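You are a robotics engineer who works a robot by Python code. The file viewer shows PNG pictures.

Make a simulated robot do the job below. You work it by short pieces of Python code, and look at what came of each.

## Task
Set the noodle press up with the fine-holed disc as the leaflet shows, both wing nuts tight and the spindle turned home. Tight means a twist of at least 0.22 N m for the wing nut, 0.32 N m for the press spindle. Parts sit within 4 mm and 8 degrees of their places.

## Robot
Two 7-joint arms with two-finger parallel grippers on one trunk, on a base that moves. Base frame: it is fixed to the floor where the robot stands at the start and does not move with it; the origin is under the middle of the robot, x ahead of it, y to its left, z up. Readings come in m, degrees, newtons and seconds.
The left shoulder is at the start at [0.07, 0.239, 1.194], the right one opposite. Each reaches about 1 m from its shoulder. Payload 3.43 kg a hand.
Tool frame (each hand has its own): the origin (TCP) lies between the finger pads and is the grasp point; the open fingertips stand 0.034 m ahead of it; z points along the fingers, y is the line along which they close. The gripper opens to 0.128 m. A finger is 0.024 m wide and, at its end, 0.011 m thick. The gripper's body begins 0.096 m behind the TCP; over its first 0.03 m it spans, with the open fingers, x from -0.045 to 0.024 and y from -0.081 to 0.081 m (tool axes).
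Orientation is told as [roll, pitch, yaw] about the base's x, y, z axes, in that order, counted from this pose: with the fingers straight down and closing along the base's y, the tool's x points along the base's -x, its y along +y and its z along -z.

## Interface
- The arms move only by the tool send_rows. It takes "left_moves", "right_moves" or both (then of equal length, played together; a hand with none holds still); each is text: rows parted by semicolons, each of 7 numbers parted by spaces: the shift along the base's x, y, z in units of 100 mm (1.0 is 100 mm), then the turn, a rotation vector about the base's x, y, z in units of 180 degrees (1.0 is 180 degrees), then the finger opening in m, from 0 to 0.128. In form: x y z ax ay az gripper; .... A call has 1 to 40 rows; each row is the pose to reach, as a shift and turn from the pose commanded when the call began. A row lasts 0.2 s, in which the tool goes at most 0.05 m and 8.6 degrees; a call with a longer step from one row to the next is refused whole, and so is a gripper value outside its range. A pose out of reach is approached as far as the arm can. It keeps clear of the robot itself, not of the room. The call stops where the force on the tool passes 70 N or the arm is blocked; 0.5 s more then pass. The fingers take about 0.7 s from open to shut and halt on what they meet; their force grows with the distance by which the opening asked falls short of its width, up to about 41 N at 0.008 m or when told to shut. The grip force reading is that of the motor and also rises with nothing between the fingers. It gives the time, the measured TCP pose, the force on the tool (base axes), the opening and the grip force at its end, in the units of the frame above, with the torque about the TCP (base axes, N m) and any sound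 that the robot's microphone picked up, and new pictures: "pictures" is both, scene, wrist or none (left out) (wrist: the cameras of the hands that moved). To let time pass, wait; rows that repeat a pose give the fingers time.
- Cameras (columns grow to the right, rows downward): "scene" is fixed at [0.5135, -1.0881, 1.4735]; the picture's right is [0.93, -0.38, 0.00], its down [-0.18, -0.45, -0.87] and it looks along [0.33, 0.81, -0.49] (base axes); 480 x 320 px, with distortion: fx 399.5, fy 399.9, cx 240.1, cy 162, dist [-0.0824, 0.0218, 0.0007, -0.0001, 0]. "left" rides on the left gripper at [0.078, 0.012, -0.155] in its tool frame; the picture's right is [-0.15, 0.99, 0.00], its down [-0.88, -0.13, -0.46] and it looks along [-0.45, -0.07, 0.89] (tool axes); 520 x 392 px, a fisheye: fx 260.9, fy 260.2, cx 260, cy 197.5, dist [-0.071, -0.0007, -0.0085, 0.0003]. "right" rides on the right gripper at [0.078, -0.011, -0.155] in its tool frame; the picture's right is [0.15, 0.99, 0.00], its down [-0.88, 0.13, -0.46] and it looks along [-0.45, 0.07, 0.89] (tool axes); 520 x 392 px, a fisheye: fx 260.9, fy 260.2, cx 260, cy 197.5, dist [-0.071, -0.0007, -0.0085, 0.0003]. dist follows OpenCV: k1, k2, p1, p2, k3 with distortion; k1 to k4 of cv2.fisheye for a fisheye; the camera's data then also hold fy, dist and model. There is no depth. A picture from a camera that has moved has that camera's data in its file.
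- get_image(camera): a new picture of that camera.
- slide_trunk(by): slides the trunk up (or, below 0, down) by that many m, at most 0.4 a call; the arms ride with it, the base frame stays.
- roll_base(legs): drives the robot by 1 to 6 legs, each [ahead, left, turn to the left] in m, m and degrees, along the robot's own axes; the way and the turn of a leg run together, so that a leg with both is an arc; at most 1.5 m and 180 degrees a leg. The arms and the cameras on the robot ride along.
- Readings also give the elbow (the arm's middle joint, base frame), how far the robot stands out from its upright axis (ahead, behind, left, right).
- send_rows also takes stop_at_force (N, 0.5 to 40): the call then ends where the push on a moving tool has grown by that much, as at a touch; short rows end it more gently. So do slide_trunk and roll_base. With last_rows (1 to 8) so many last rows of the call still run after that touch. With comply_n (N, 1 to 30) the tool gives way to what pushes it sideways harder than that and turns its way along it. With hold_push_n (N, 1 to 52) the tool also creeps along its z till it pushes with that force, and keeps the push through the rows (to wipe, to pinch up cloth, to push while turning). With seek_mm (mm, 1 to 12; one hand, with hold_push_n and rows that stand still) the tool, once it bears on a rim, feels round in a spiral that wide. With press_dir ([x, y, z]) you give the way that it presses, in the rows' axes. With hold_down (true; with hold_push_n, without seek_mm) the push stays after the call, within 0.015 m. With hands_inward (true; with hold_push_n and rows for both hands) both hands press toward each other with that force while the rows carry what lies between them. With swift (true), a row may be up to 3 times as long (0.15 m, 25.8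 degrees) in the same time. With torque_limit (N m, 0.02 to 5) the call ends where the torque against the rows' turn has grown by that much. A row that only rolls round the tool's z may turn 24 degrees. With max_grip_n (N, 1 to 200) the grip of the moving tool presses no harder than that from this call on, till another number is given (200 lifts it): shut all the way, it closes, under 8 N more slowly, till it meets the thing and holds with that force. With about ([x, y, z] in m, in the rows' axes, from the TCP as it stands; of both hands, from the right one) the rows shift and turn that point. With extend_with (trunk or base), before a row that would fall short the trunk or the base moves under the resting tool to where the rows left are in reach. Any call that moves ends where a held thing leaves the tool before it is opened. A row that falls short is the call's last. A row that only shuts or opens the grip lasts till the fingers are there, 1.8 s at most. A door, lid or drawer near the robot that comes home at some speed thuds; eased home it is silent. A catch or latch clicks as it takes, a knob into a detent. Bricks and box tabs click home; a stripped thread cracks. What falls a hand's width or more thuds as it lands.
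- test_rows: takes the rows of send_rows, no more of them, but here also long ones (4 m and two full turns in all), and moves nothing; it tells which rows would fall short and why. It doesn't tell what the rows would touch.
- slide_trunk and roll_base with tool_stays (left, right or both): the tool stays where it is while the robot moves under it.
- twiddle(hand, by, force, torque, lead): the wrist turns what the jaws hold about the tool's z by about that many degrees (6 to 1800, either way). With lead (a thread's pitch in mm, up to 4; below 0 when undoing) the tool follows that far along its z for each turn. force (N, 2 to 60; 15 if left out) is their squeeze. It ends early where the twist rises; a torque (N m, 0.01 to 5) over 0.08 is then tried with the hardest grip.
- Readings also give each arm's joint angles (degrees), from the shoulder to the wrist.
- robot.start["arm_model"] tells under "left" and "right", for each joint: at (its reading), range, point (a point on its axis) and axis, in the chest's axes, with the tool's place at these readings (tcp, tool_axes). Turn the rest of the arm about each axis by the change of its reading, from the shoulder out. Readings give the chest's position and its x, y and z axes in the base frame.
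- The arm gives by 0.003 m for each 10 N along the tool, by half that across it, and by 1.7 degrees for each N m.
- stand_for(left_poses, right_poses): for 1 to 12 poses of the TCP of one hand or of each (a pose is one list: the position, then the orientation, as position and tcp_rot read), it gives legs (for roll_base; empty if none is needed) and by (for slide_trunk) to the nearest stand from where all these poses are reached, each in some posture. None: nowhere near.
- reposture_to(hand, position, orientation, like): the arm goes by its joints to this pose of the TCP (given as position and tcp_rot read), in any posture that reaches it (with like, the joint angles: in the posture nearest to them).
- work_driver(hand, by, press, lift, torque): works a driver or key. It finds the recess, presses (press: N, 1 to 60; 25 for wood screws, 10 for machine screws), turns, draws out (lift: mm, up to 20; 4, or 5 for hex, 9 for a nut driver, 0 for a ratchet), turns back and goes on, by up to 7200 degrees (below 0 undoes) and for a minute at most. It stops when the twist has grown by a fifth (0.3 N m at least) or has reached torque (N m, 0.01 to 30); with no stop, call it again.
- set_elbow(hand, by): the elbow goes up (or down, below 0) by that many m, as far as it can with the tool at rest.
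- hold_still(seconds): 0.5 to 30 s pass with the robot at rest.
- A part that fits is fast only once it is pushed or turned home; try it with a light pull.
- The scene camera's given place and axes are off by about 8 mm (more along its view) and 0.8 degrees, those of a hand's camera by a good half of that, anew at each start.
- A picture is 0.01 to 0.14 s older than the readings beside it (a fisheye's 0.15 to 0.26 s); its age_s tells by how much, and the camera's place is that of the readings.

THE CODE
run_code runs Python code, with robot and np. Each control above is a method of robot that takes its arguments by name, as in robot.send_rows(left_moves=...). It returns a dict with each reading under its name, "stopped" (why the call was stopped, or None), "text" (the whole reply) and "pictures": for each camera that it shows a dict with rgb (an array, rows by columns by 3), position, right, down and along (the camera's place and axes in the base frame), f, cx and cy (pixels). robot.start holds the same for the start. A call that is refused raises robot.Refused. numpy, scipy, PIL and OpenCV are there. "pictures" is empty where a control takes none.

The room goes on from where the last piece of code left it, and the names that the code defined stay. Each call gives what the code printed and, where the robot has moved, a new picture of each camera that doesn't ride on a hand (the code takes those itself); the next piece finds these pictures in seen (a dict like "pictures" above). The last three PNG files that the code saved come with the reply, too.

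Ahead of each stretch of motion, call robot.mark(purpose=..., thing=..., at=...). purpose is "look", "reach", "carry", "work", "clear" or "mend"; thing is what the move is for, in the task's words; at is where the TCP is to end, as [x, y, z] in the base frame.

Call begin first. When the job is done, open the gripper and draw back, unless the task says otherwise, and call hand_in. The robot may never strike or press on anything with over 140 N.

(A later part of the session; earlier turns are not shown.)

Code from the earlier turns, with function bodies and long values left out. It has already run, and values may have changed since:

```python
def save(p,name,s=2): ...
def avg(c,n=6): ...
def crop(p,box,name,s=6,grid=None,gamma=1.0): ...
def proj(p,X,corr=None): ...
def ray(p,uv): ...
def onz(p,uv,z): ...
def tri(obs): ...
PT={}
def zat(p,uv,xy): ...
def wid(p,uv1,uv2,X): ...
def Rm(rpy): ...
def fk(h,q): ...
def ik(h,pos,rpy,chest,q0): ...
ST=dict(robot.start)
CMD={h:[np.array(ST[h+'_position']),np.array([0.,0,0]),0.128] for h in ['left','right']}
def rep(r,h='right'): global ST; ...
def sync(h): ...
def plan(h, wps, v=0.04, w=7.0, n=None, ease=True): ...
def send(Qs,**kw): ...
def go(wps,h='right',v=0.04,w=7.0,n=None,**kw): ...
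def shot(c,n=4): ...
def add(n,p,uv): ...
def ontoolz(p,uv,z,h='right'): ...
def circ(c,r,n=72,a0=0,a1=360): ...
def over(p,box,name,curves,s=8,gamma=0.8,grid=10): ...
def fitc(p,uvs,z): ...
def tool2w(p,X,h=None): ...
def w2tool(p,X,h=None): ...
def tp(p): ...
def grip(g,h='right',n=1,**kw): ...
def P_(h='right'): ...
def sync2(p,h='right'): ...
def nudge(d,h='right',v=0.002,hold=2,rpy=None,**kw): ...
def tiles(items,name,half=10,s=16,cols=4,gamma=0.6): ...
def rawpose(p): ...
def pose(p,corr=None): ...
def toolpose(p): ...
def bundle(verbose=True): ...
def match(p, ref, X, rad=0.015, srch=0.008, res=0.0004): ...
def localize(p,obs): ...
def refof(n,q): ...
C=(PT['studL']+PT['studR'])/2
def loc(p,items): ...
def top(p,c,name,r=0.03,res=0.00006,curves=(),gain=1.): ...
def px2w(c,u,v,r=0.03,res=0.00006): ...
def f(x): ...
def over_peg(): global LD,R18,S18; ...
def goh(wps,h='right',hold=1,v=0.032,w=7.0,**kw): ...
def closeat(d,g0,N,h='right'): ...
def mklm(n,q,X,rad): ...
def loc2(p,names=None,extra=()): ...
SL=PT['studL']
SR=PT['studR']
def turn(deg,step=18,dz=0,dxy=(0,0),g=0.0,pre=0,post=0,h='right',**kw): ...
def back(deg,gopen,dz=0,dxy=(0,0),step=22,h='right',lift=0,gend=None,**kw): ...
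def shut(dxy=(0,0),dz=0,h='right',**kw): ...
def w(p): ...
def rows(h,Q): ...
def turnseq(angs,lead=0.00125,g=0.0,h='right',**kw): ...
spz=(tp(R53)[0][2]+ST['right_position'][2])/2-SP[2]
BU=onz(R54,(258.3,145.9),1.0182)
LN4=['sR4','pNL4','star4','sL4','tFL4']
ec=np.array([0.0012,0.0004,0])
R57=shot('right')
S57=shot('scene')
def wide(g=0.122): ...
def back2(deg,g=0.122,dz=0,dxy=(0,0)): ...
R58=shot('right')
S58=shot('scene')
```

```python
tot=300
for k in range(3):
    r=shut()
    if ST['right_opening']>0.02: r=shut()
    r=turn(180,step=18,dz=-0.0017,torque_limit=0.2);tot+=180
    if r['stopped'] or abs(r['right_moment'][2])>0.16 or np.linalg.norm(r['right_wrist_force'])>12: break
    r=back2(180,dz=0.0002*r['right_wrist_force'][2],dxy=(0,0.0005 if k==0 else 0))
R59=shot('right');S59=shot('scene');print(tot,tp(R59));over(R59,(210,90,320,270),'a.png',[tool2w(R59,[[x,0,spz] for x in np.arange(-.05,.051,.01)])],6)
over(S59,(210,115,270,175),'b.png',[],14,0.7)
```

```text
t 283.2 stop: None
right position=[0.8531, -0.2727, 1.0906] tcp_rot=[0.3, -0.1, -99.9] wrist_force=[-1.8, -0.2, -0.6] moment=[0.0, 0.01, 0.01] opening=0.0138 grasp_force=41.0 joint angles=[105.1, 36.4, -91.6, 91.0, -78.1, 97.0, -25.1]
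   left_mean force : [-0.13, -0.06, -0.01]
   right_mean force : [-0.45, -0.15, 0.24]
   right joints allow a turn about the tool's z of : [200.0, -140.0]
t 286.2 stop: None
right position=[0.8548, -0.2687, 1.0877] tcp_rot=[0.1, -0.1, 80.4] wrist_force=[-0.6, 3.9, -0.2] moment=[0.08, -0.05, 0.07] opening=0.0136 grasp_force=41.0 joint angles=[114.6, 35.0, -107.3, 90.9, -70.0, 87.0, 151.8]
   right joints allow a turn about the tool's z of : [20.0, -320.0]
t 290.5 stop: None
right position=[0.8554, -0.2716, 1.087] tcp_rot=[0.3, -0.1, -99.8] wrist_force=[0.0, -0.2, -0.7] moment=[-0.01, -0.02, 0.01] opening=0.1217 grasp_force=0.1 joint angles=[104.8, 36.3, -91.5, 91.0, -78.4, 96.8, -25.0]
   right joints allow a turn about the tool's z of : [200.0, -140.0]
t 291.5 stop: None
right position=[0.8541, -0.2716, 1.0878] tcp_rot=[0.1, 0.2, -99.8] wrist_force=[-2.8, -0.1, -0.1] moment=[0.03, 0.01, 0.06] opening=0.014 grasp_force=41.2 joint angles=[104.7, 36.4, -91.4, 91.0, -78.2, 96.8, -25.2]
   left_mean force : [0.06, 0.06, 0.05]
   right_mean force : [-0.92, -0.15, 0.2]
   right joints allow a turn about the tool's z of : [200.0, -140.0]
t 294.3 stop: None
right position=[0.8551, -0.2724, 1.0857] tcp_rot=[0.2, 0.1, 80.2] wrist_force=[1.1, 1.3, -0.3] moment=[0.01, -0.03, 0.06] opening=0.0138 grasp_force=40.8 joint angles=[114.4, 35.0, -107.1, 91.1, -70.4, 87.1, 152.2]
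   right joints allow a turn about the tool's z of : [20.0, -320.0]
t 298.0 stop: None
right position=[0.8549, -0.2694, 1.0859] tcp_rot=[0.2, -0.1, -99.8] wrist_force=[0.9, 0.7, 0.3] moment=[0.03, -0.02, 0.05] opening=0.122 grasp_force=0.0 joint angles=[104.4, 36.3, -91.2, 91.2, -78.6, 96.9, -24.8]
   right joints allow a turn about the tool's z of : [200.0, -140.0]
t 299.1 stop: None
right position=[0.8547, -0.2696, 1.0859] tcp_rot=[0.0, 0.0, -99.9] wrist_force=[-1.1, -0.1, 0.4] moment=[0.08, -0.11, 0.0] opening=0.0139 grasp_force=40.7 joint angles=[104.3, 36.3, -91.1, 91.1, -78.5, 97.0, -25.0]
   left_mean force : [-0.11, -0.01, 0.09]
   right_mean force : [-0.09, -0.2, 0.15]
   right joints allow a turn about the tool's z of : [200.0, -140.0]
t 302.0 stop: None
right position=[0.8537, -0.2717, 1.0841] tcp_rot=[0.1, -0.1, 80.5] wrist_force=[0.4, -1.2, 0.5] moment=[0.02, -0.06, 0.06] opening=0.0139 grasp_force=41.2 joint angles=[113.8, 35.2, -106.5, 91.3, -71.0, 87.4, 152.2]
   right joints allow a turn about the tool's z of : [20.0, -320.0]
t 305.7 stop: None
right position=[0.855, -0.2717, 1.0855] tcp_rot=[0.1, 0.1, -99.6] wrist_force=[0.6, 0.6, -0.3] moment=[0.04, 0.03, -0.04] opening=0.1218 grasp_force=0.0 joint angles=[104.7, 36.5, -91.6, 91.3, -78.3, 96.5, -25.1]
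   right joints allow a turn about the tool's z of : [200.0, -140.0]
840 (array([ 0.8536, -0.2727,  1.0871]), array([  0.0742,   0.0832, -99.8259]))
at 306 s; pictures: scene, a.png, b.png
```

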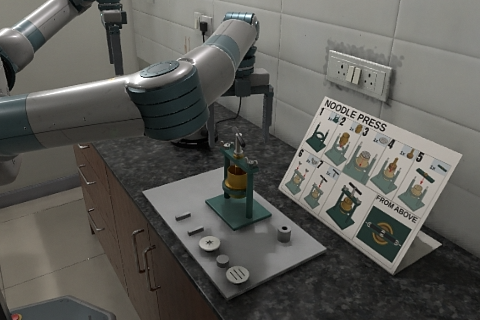

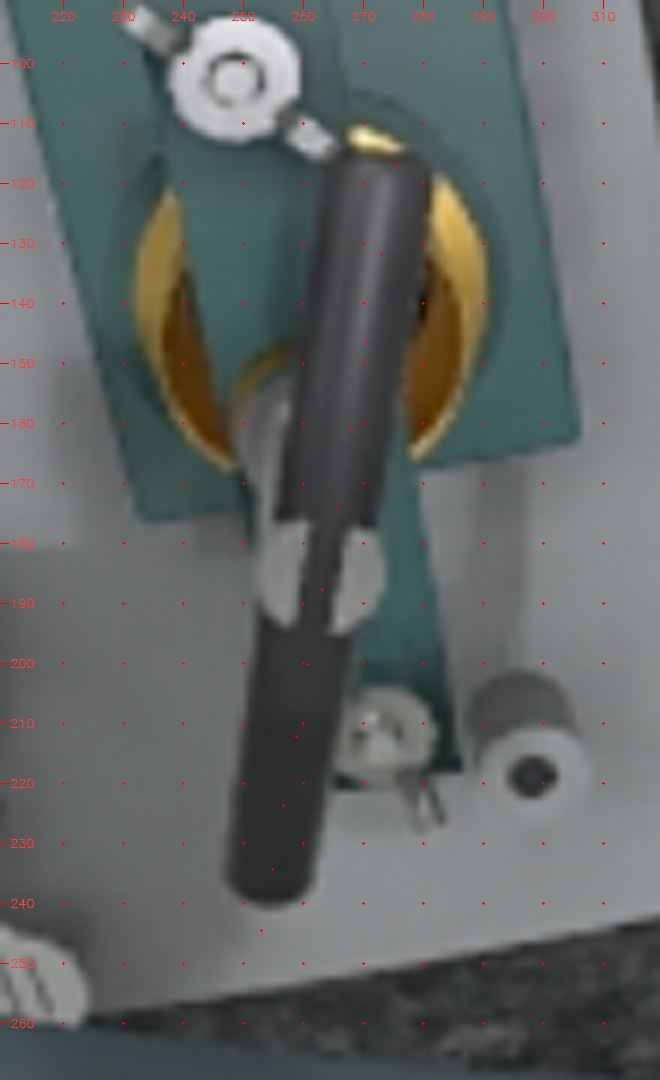

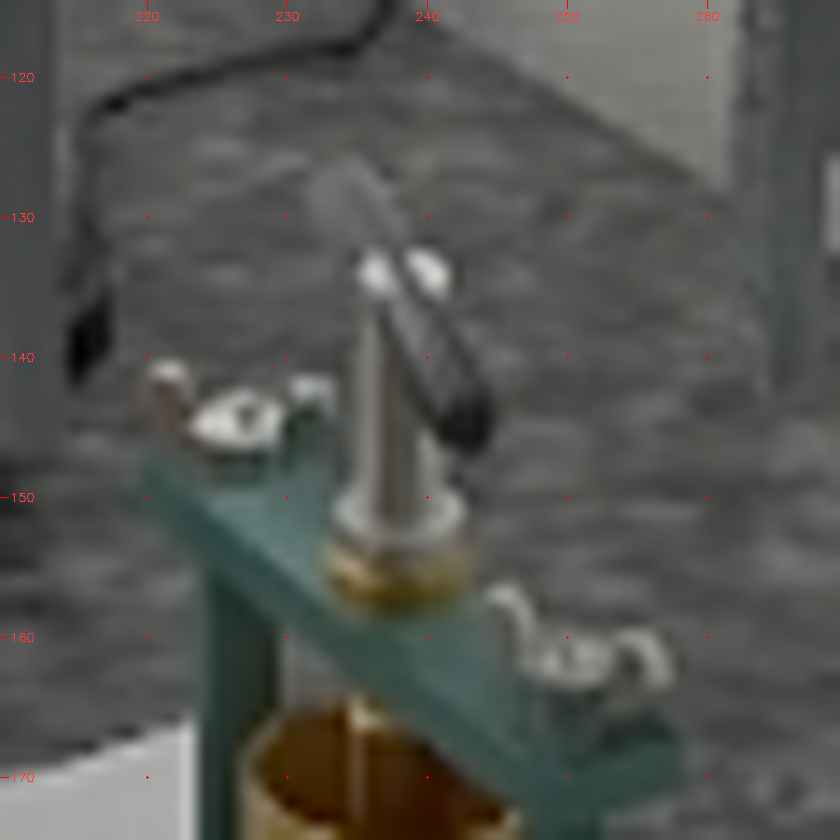

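```python
for k in range(3):
    r=shut()
    if ST['right_opening']>0.02: r=shut()
    r=turn(180,step=10,dz=-0.002,torque_limit=0.24);tot+=180
    if r['stopped'] or abs(r['right_moment'][2])>0.16 or np.linalg.norm(r['right_wrist_force'])>12: break
    r=back2(180,dz=0.0002*r['right_wrist_force'][2])
R60=shot('right');S60=shot('scene');print(tot,tp(R60));over(R60,(210,90,320,270),'a.png',[tool2w(R60,[[x,0,spz] for x in np.arange(-.05,.051,.01)])],6)
over(S60,(200,115,280,235),'b.png',[[SR,PT['plateNL']]],9,0.7)
```

```text
t 306.7 stop: None
right position=[0.8555, -0.2704, 1.0852] tcp_rot=[0.1, 0.0, -99.6] wrist_force=[-0.2, -0.3, 0.7] moment=[0.14, 0.2, 0.04] opening=0.0139 grasp_force=40.6 joint angles=[104.6, 36.5, -91.6, 91.3, -78.3, 96.5, -25.1]
   left_mean force : [-0.17, 0.07, 0.14]
   right_mean force : [-0.05, -0.4, 0.34]
   right joints allow a turn about the tool's z of : [200.0, -140.0]
t 311.0 stop: None
right position=[0.8545, -0.2717, 1.0828] tcp_rot=[0.1, 0.0, 80.4] wrist_force=[-0.9, -1.4, 0.4] moment=[-0.02, -0.04, 0.06] opening=0.0139 grasp_force=41.0 joint angles=[113.4, 35.2, -106.1, 91.2, -71.2, 87.6, 152.5]
   right joints allow a turn about the tool's z of : [20.0, -320.0]
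t 314.8 stop: None
right position=[0.8548, -0.271, 1.0844] tcp_rot=[0.1, 0.0, -99.8] wrist_force=[0.5, 0.0, -0.2] moment=[0.04, 0.01, -0.03] opening=0.1218 grasp_force=0.0 joint angles=[104.1, 36.3, -91.3, 91.2, -78.8, 96.7, -25.0]
   right joints allow a turn about the tool's z of : [200.0, -140.0]
t 315.9 stop: None
right position=[0.8566, -0.2709, 1.0846] tcp_rot=[0.0, 0.1, -99.8] wrist_force=[-2.8, 0.9, -0.3] moment=[-0.17, 0.08, -0.02] opening=0.0138 grasp_force=40.9 joint angles=[104.1, 36.4, -91.2, 91.2, -78.6, 96.7, -25.1]
   left_mean force : [-0.12, -0.26, -0.15]
   right_mean force : [-0.64, 0.35, 0.11]
   right joints allow a turn about the tool's z of : [200.0, -140.0]
t 317.8 stop: stopped in row 7 (right hand): the torque grew by the amount asked; the commanded pose is now the measured one
right position=[0.8549, -0.2715, 1.0823] tcp_rot=[-0.1, 0.1, -146.8] wrist_force=[-0.7, 1.8, -0.5] moment=[0.01, -0.04, -0.35] opening=0.0136 grasp_force=41.1 joint angles=[105.8, 36.4, -93.9, 91.4, -77.4, 94.9, 21.7]
   right joints allow a turn about the tool's z of : [150.0, -190.0]
   stopped in row 7 (right hand) : the torque grew by the amount asked; the commanded pose is now the measured one
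1200 (array([ 0.8546, -0.2717,  1.0834]), array([  -0.066 ,    0.0663, -146.7006]))
at 318 s; pictures: scene, a.png, b.png
```

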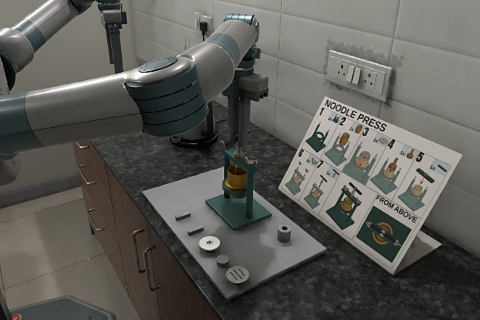

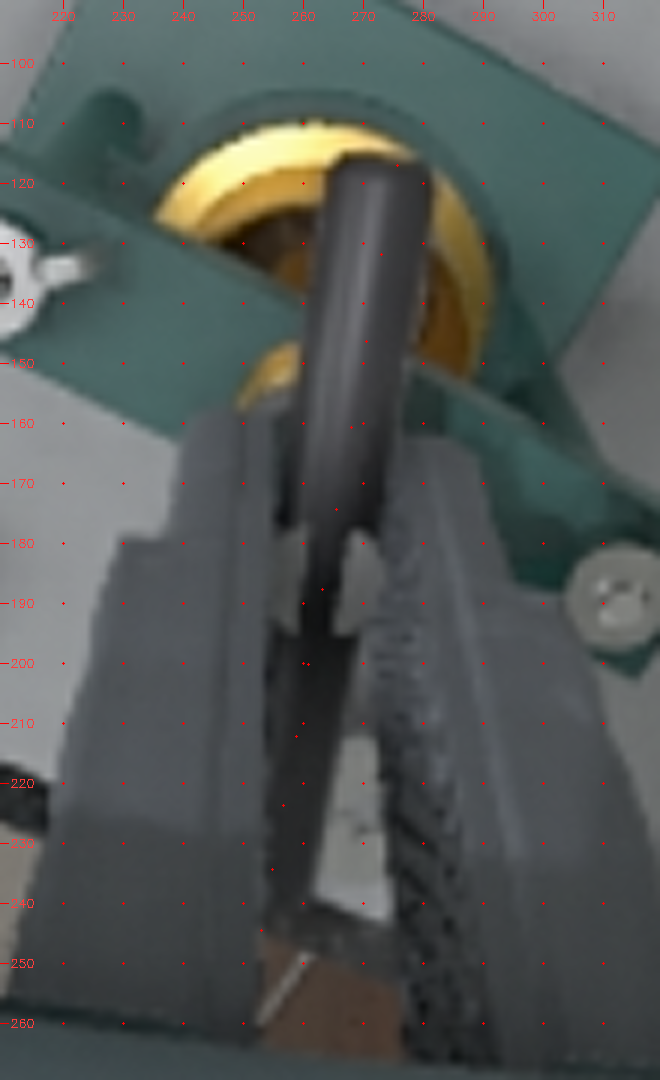

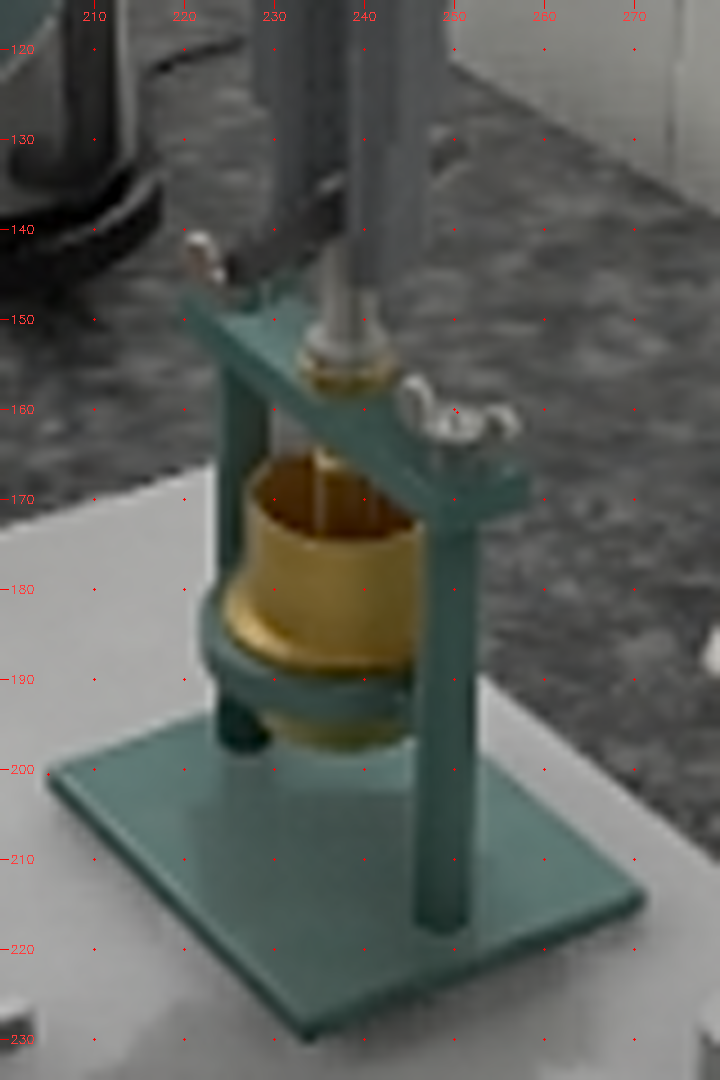

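```python
robot.mark(purpose='work',thing='tighten the press spindle',at=[BU[0],BU[1],1.082])
r=turn(8,step=1.4,post=0,torque_limit=0.9)
R61=shot('right');S61=shot('scene');over(R61,(210,90,320,270),'a.png',[tool2w(R61,[[x,0,spz] for x in np.arange(-.05,.051,.01)])],6)
d=dict(S61);d['rgb']=128+3*(S61['rgb']-S60['rgb']);over(d,(200,115,280,235),'c.png',[],6,1)
```

```text
t 319.5 stop: None
right position=[0.8552, -0.2713, 1.0823] tcp_rot=[0.0, -0.1, -153.0] wrist_force=[-0.3, -0.8, 0.9] moment=[-0.02, -0.05, 0.41] opening=0.0136 grasp_force=41.1 joint angles=[105.9, 36.2, -94.2, 91.1, -77.2, 95.0, 27.8]
   right joints allow a turn about the tool's z of : [150.0, -200.0]
at 320 s; pictures: scene, a.png, c.png
```

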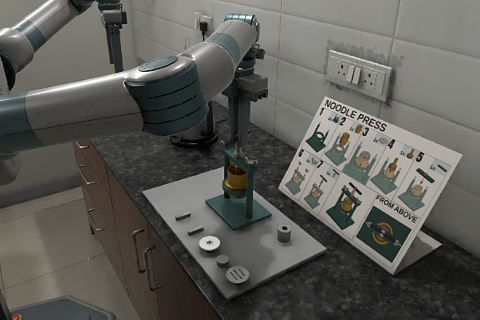

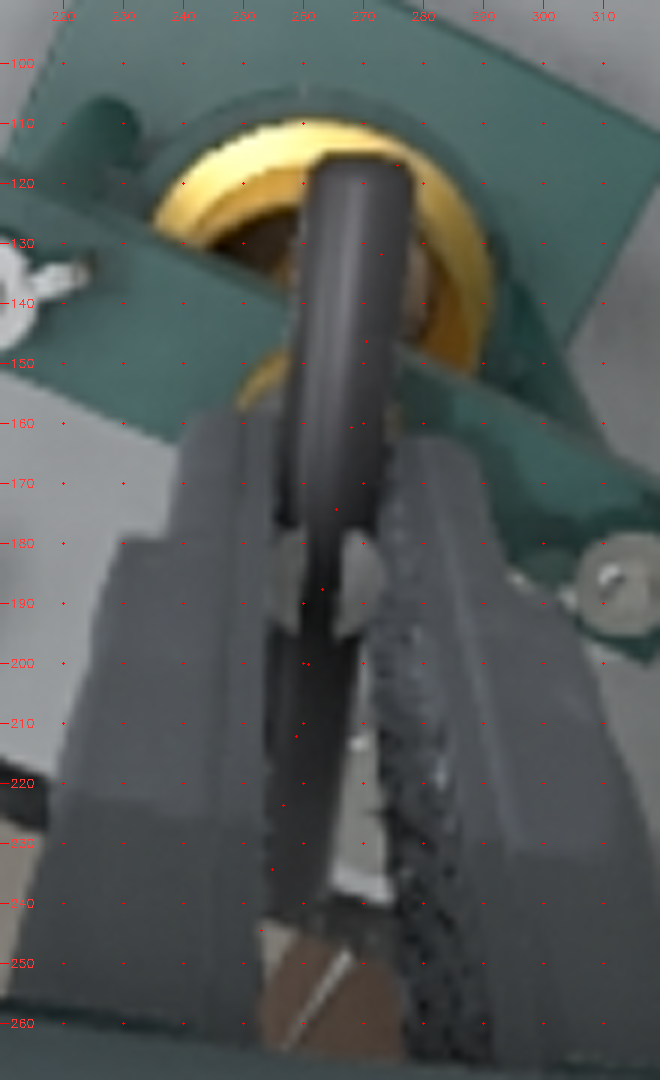

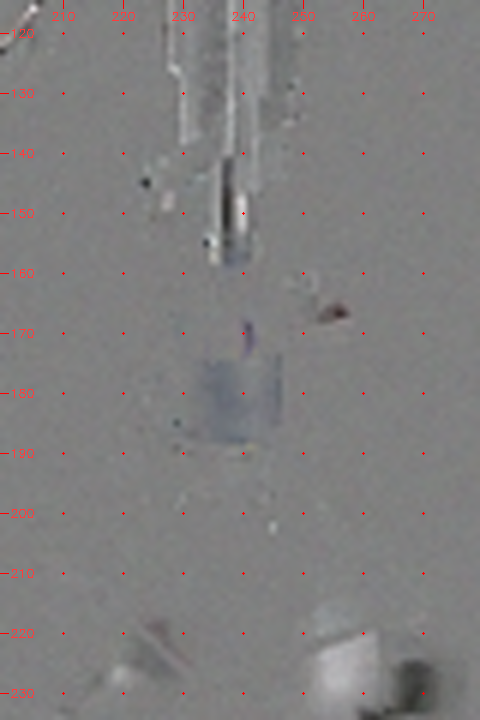

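```python
r=turn(2.2,step=1.1,post=0,torque_limit=0.22)
```

```text
t 320.3 stop: None
right position=[0.8552, -0.2713, 1.0822] tcp_rot=[0.1, 0.0, -155.0] wrist_force=[0.3, -0.4, 3.0] moment=[0.0, 0.0, 0.52] opening=0.0136 grasp_force=41.3 joint angles=[106.0, 36.3, -94.3, 91.2, -77.2, 94.8, 29.9]
   right joints allow a turn about the tool's z of : [140.0, -200.0]
at 320 s; pictures: scene
```

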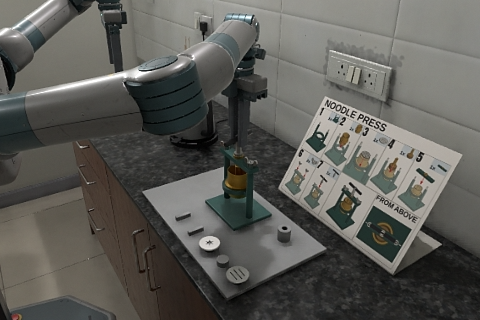

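```python
robot.mark(purpose='clear',thing='press spindle',at=[0.72,-0.37,1.17])
r=grip(0.05)
r=goh([(P_()+[0,0,0.065],None,None),([0.80,-0.31,1.17],None,0.09),([0.72,-0.37,1.17],None,0.128)],hold=0)
R62=shot('right');S62=shot('scene',8);L62=shot('left')
save(R62,'a.png');crop(S62,(135,115,335,305),'b.png',6,None,0.8)
over(R62,(90,60,290,260),'c.png',[circ([C[0],C[1],0.976],0.028,36),circ([C[0],C[1],0.9885],0.0085,24),circ(BU,0.0125,24),[SL,SR]],5,0.8,None)
```

```text
t 321.2 stop: None
right position=[0.8549, -0.2719, 1.0818] tcp_rot=[0.1, -0.1, -156.0] wrist_force=[-0.2, -0.2, -0.9] moment=[0.03, 0.0, -0.01] opening=0.0496 grasp_force=0.0 joint angles=[106.0, 36.4, -94.4, 91.3, -77.2, 94.8, 30.9]
   left_mean force : [0.01, -0.19, 0.01]
   right_mean force : [0.04, 0.07, 0.62]
   right joints allow a turn about the tool's z of : [140.0, -200.0]
t 323.6 stop: None
right position=[0.7197, -0.3695, 1.1709] tcp_rot=[0.1, 0.3, -156.2] wrist_force=[0.0, -0.6, -0.3] moment=[-0.02, -0.01, -0.01] opening=0.1277 grasp_force=0.2 joint angles=[117.7, 55.0, -90.9, 111.2, -67.2, 104.1, 34.7]
   right joints allow a turn about the tool's z of : [140.0, -210.0]
at 324 s; pictures: scene, a.png, b.png, c.png
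```

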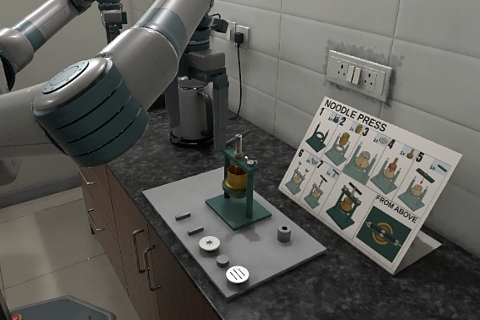

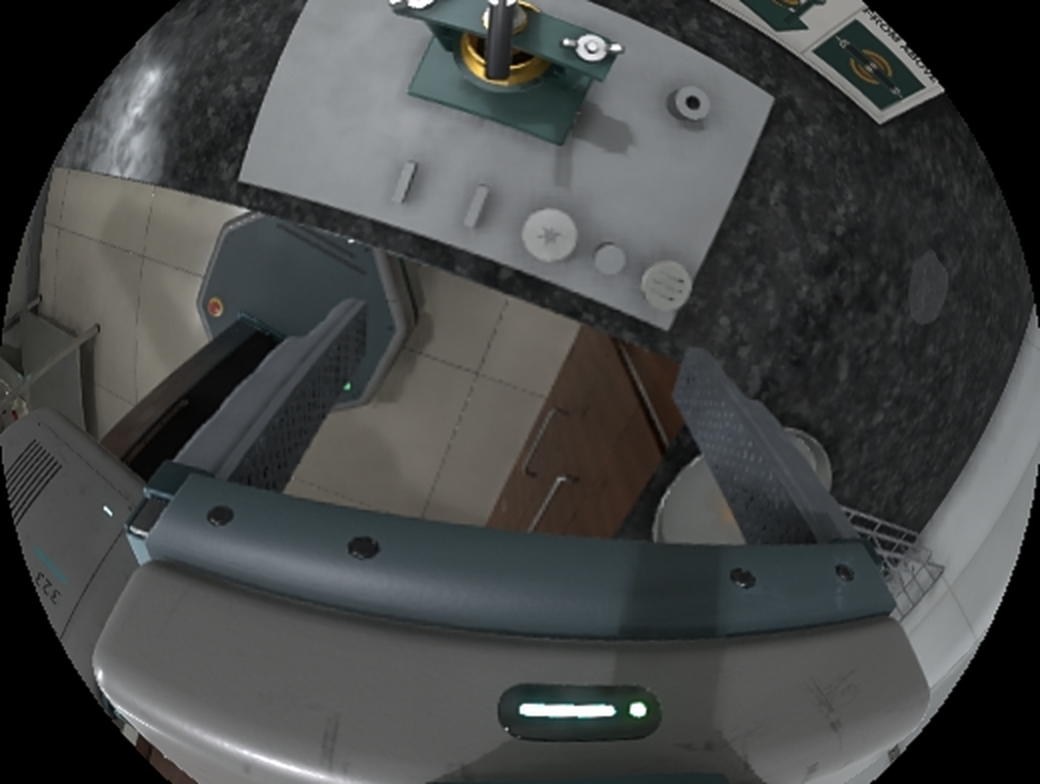

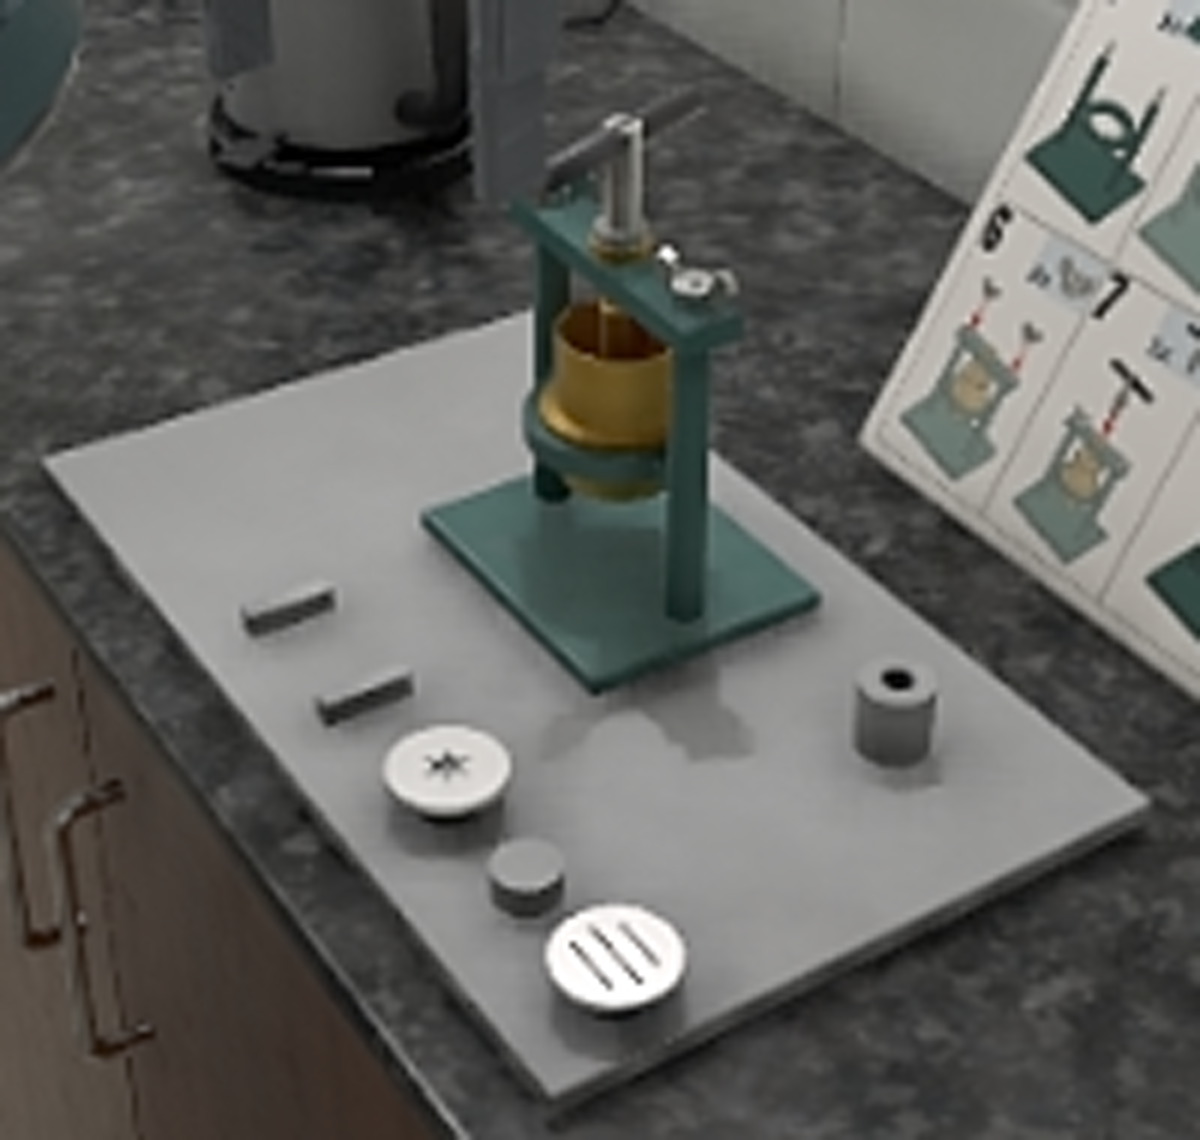

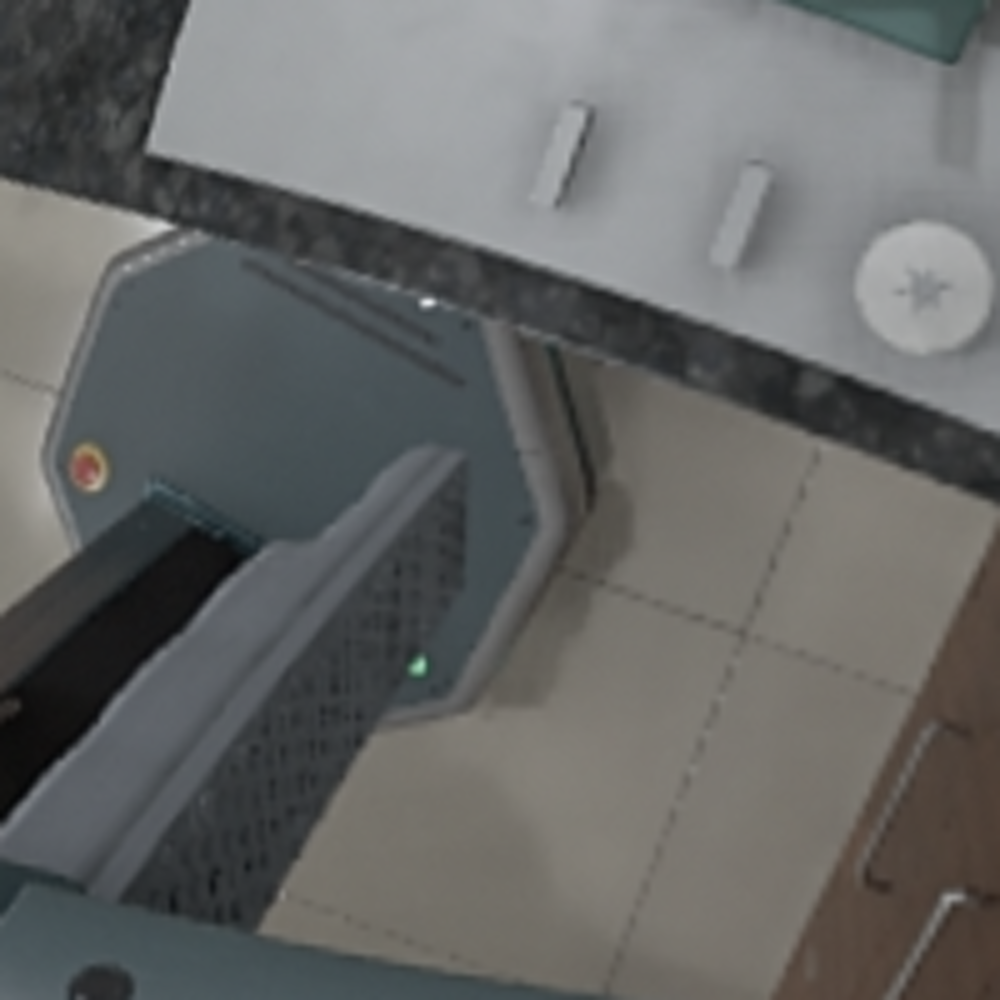

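Request:
hand_in()

```text
Handed in.
```

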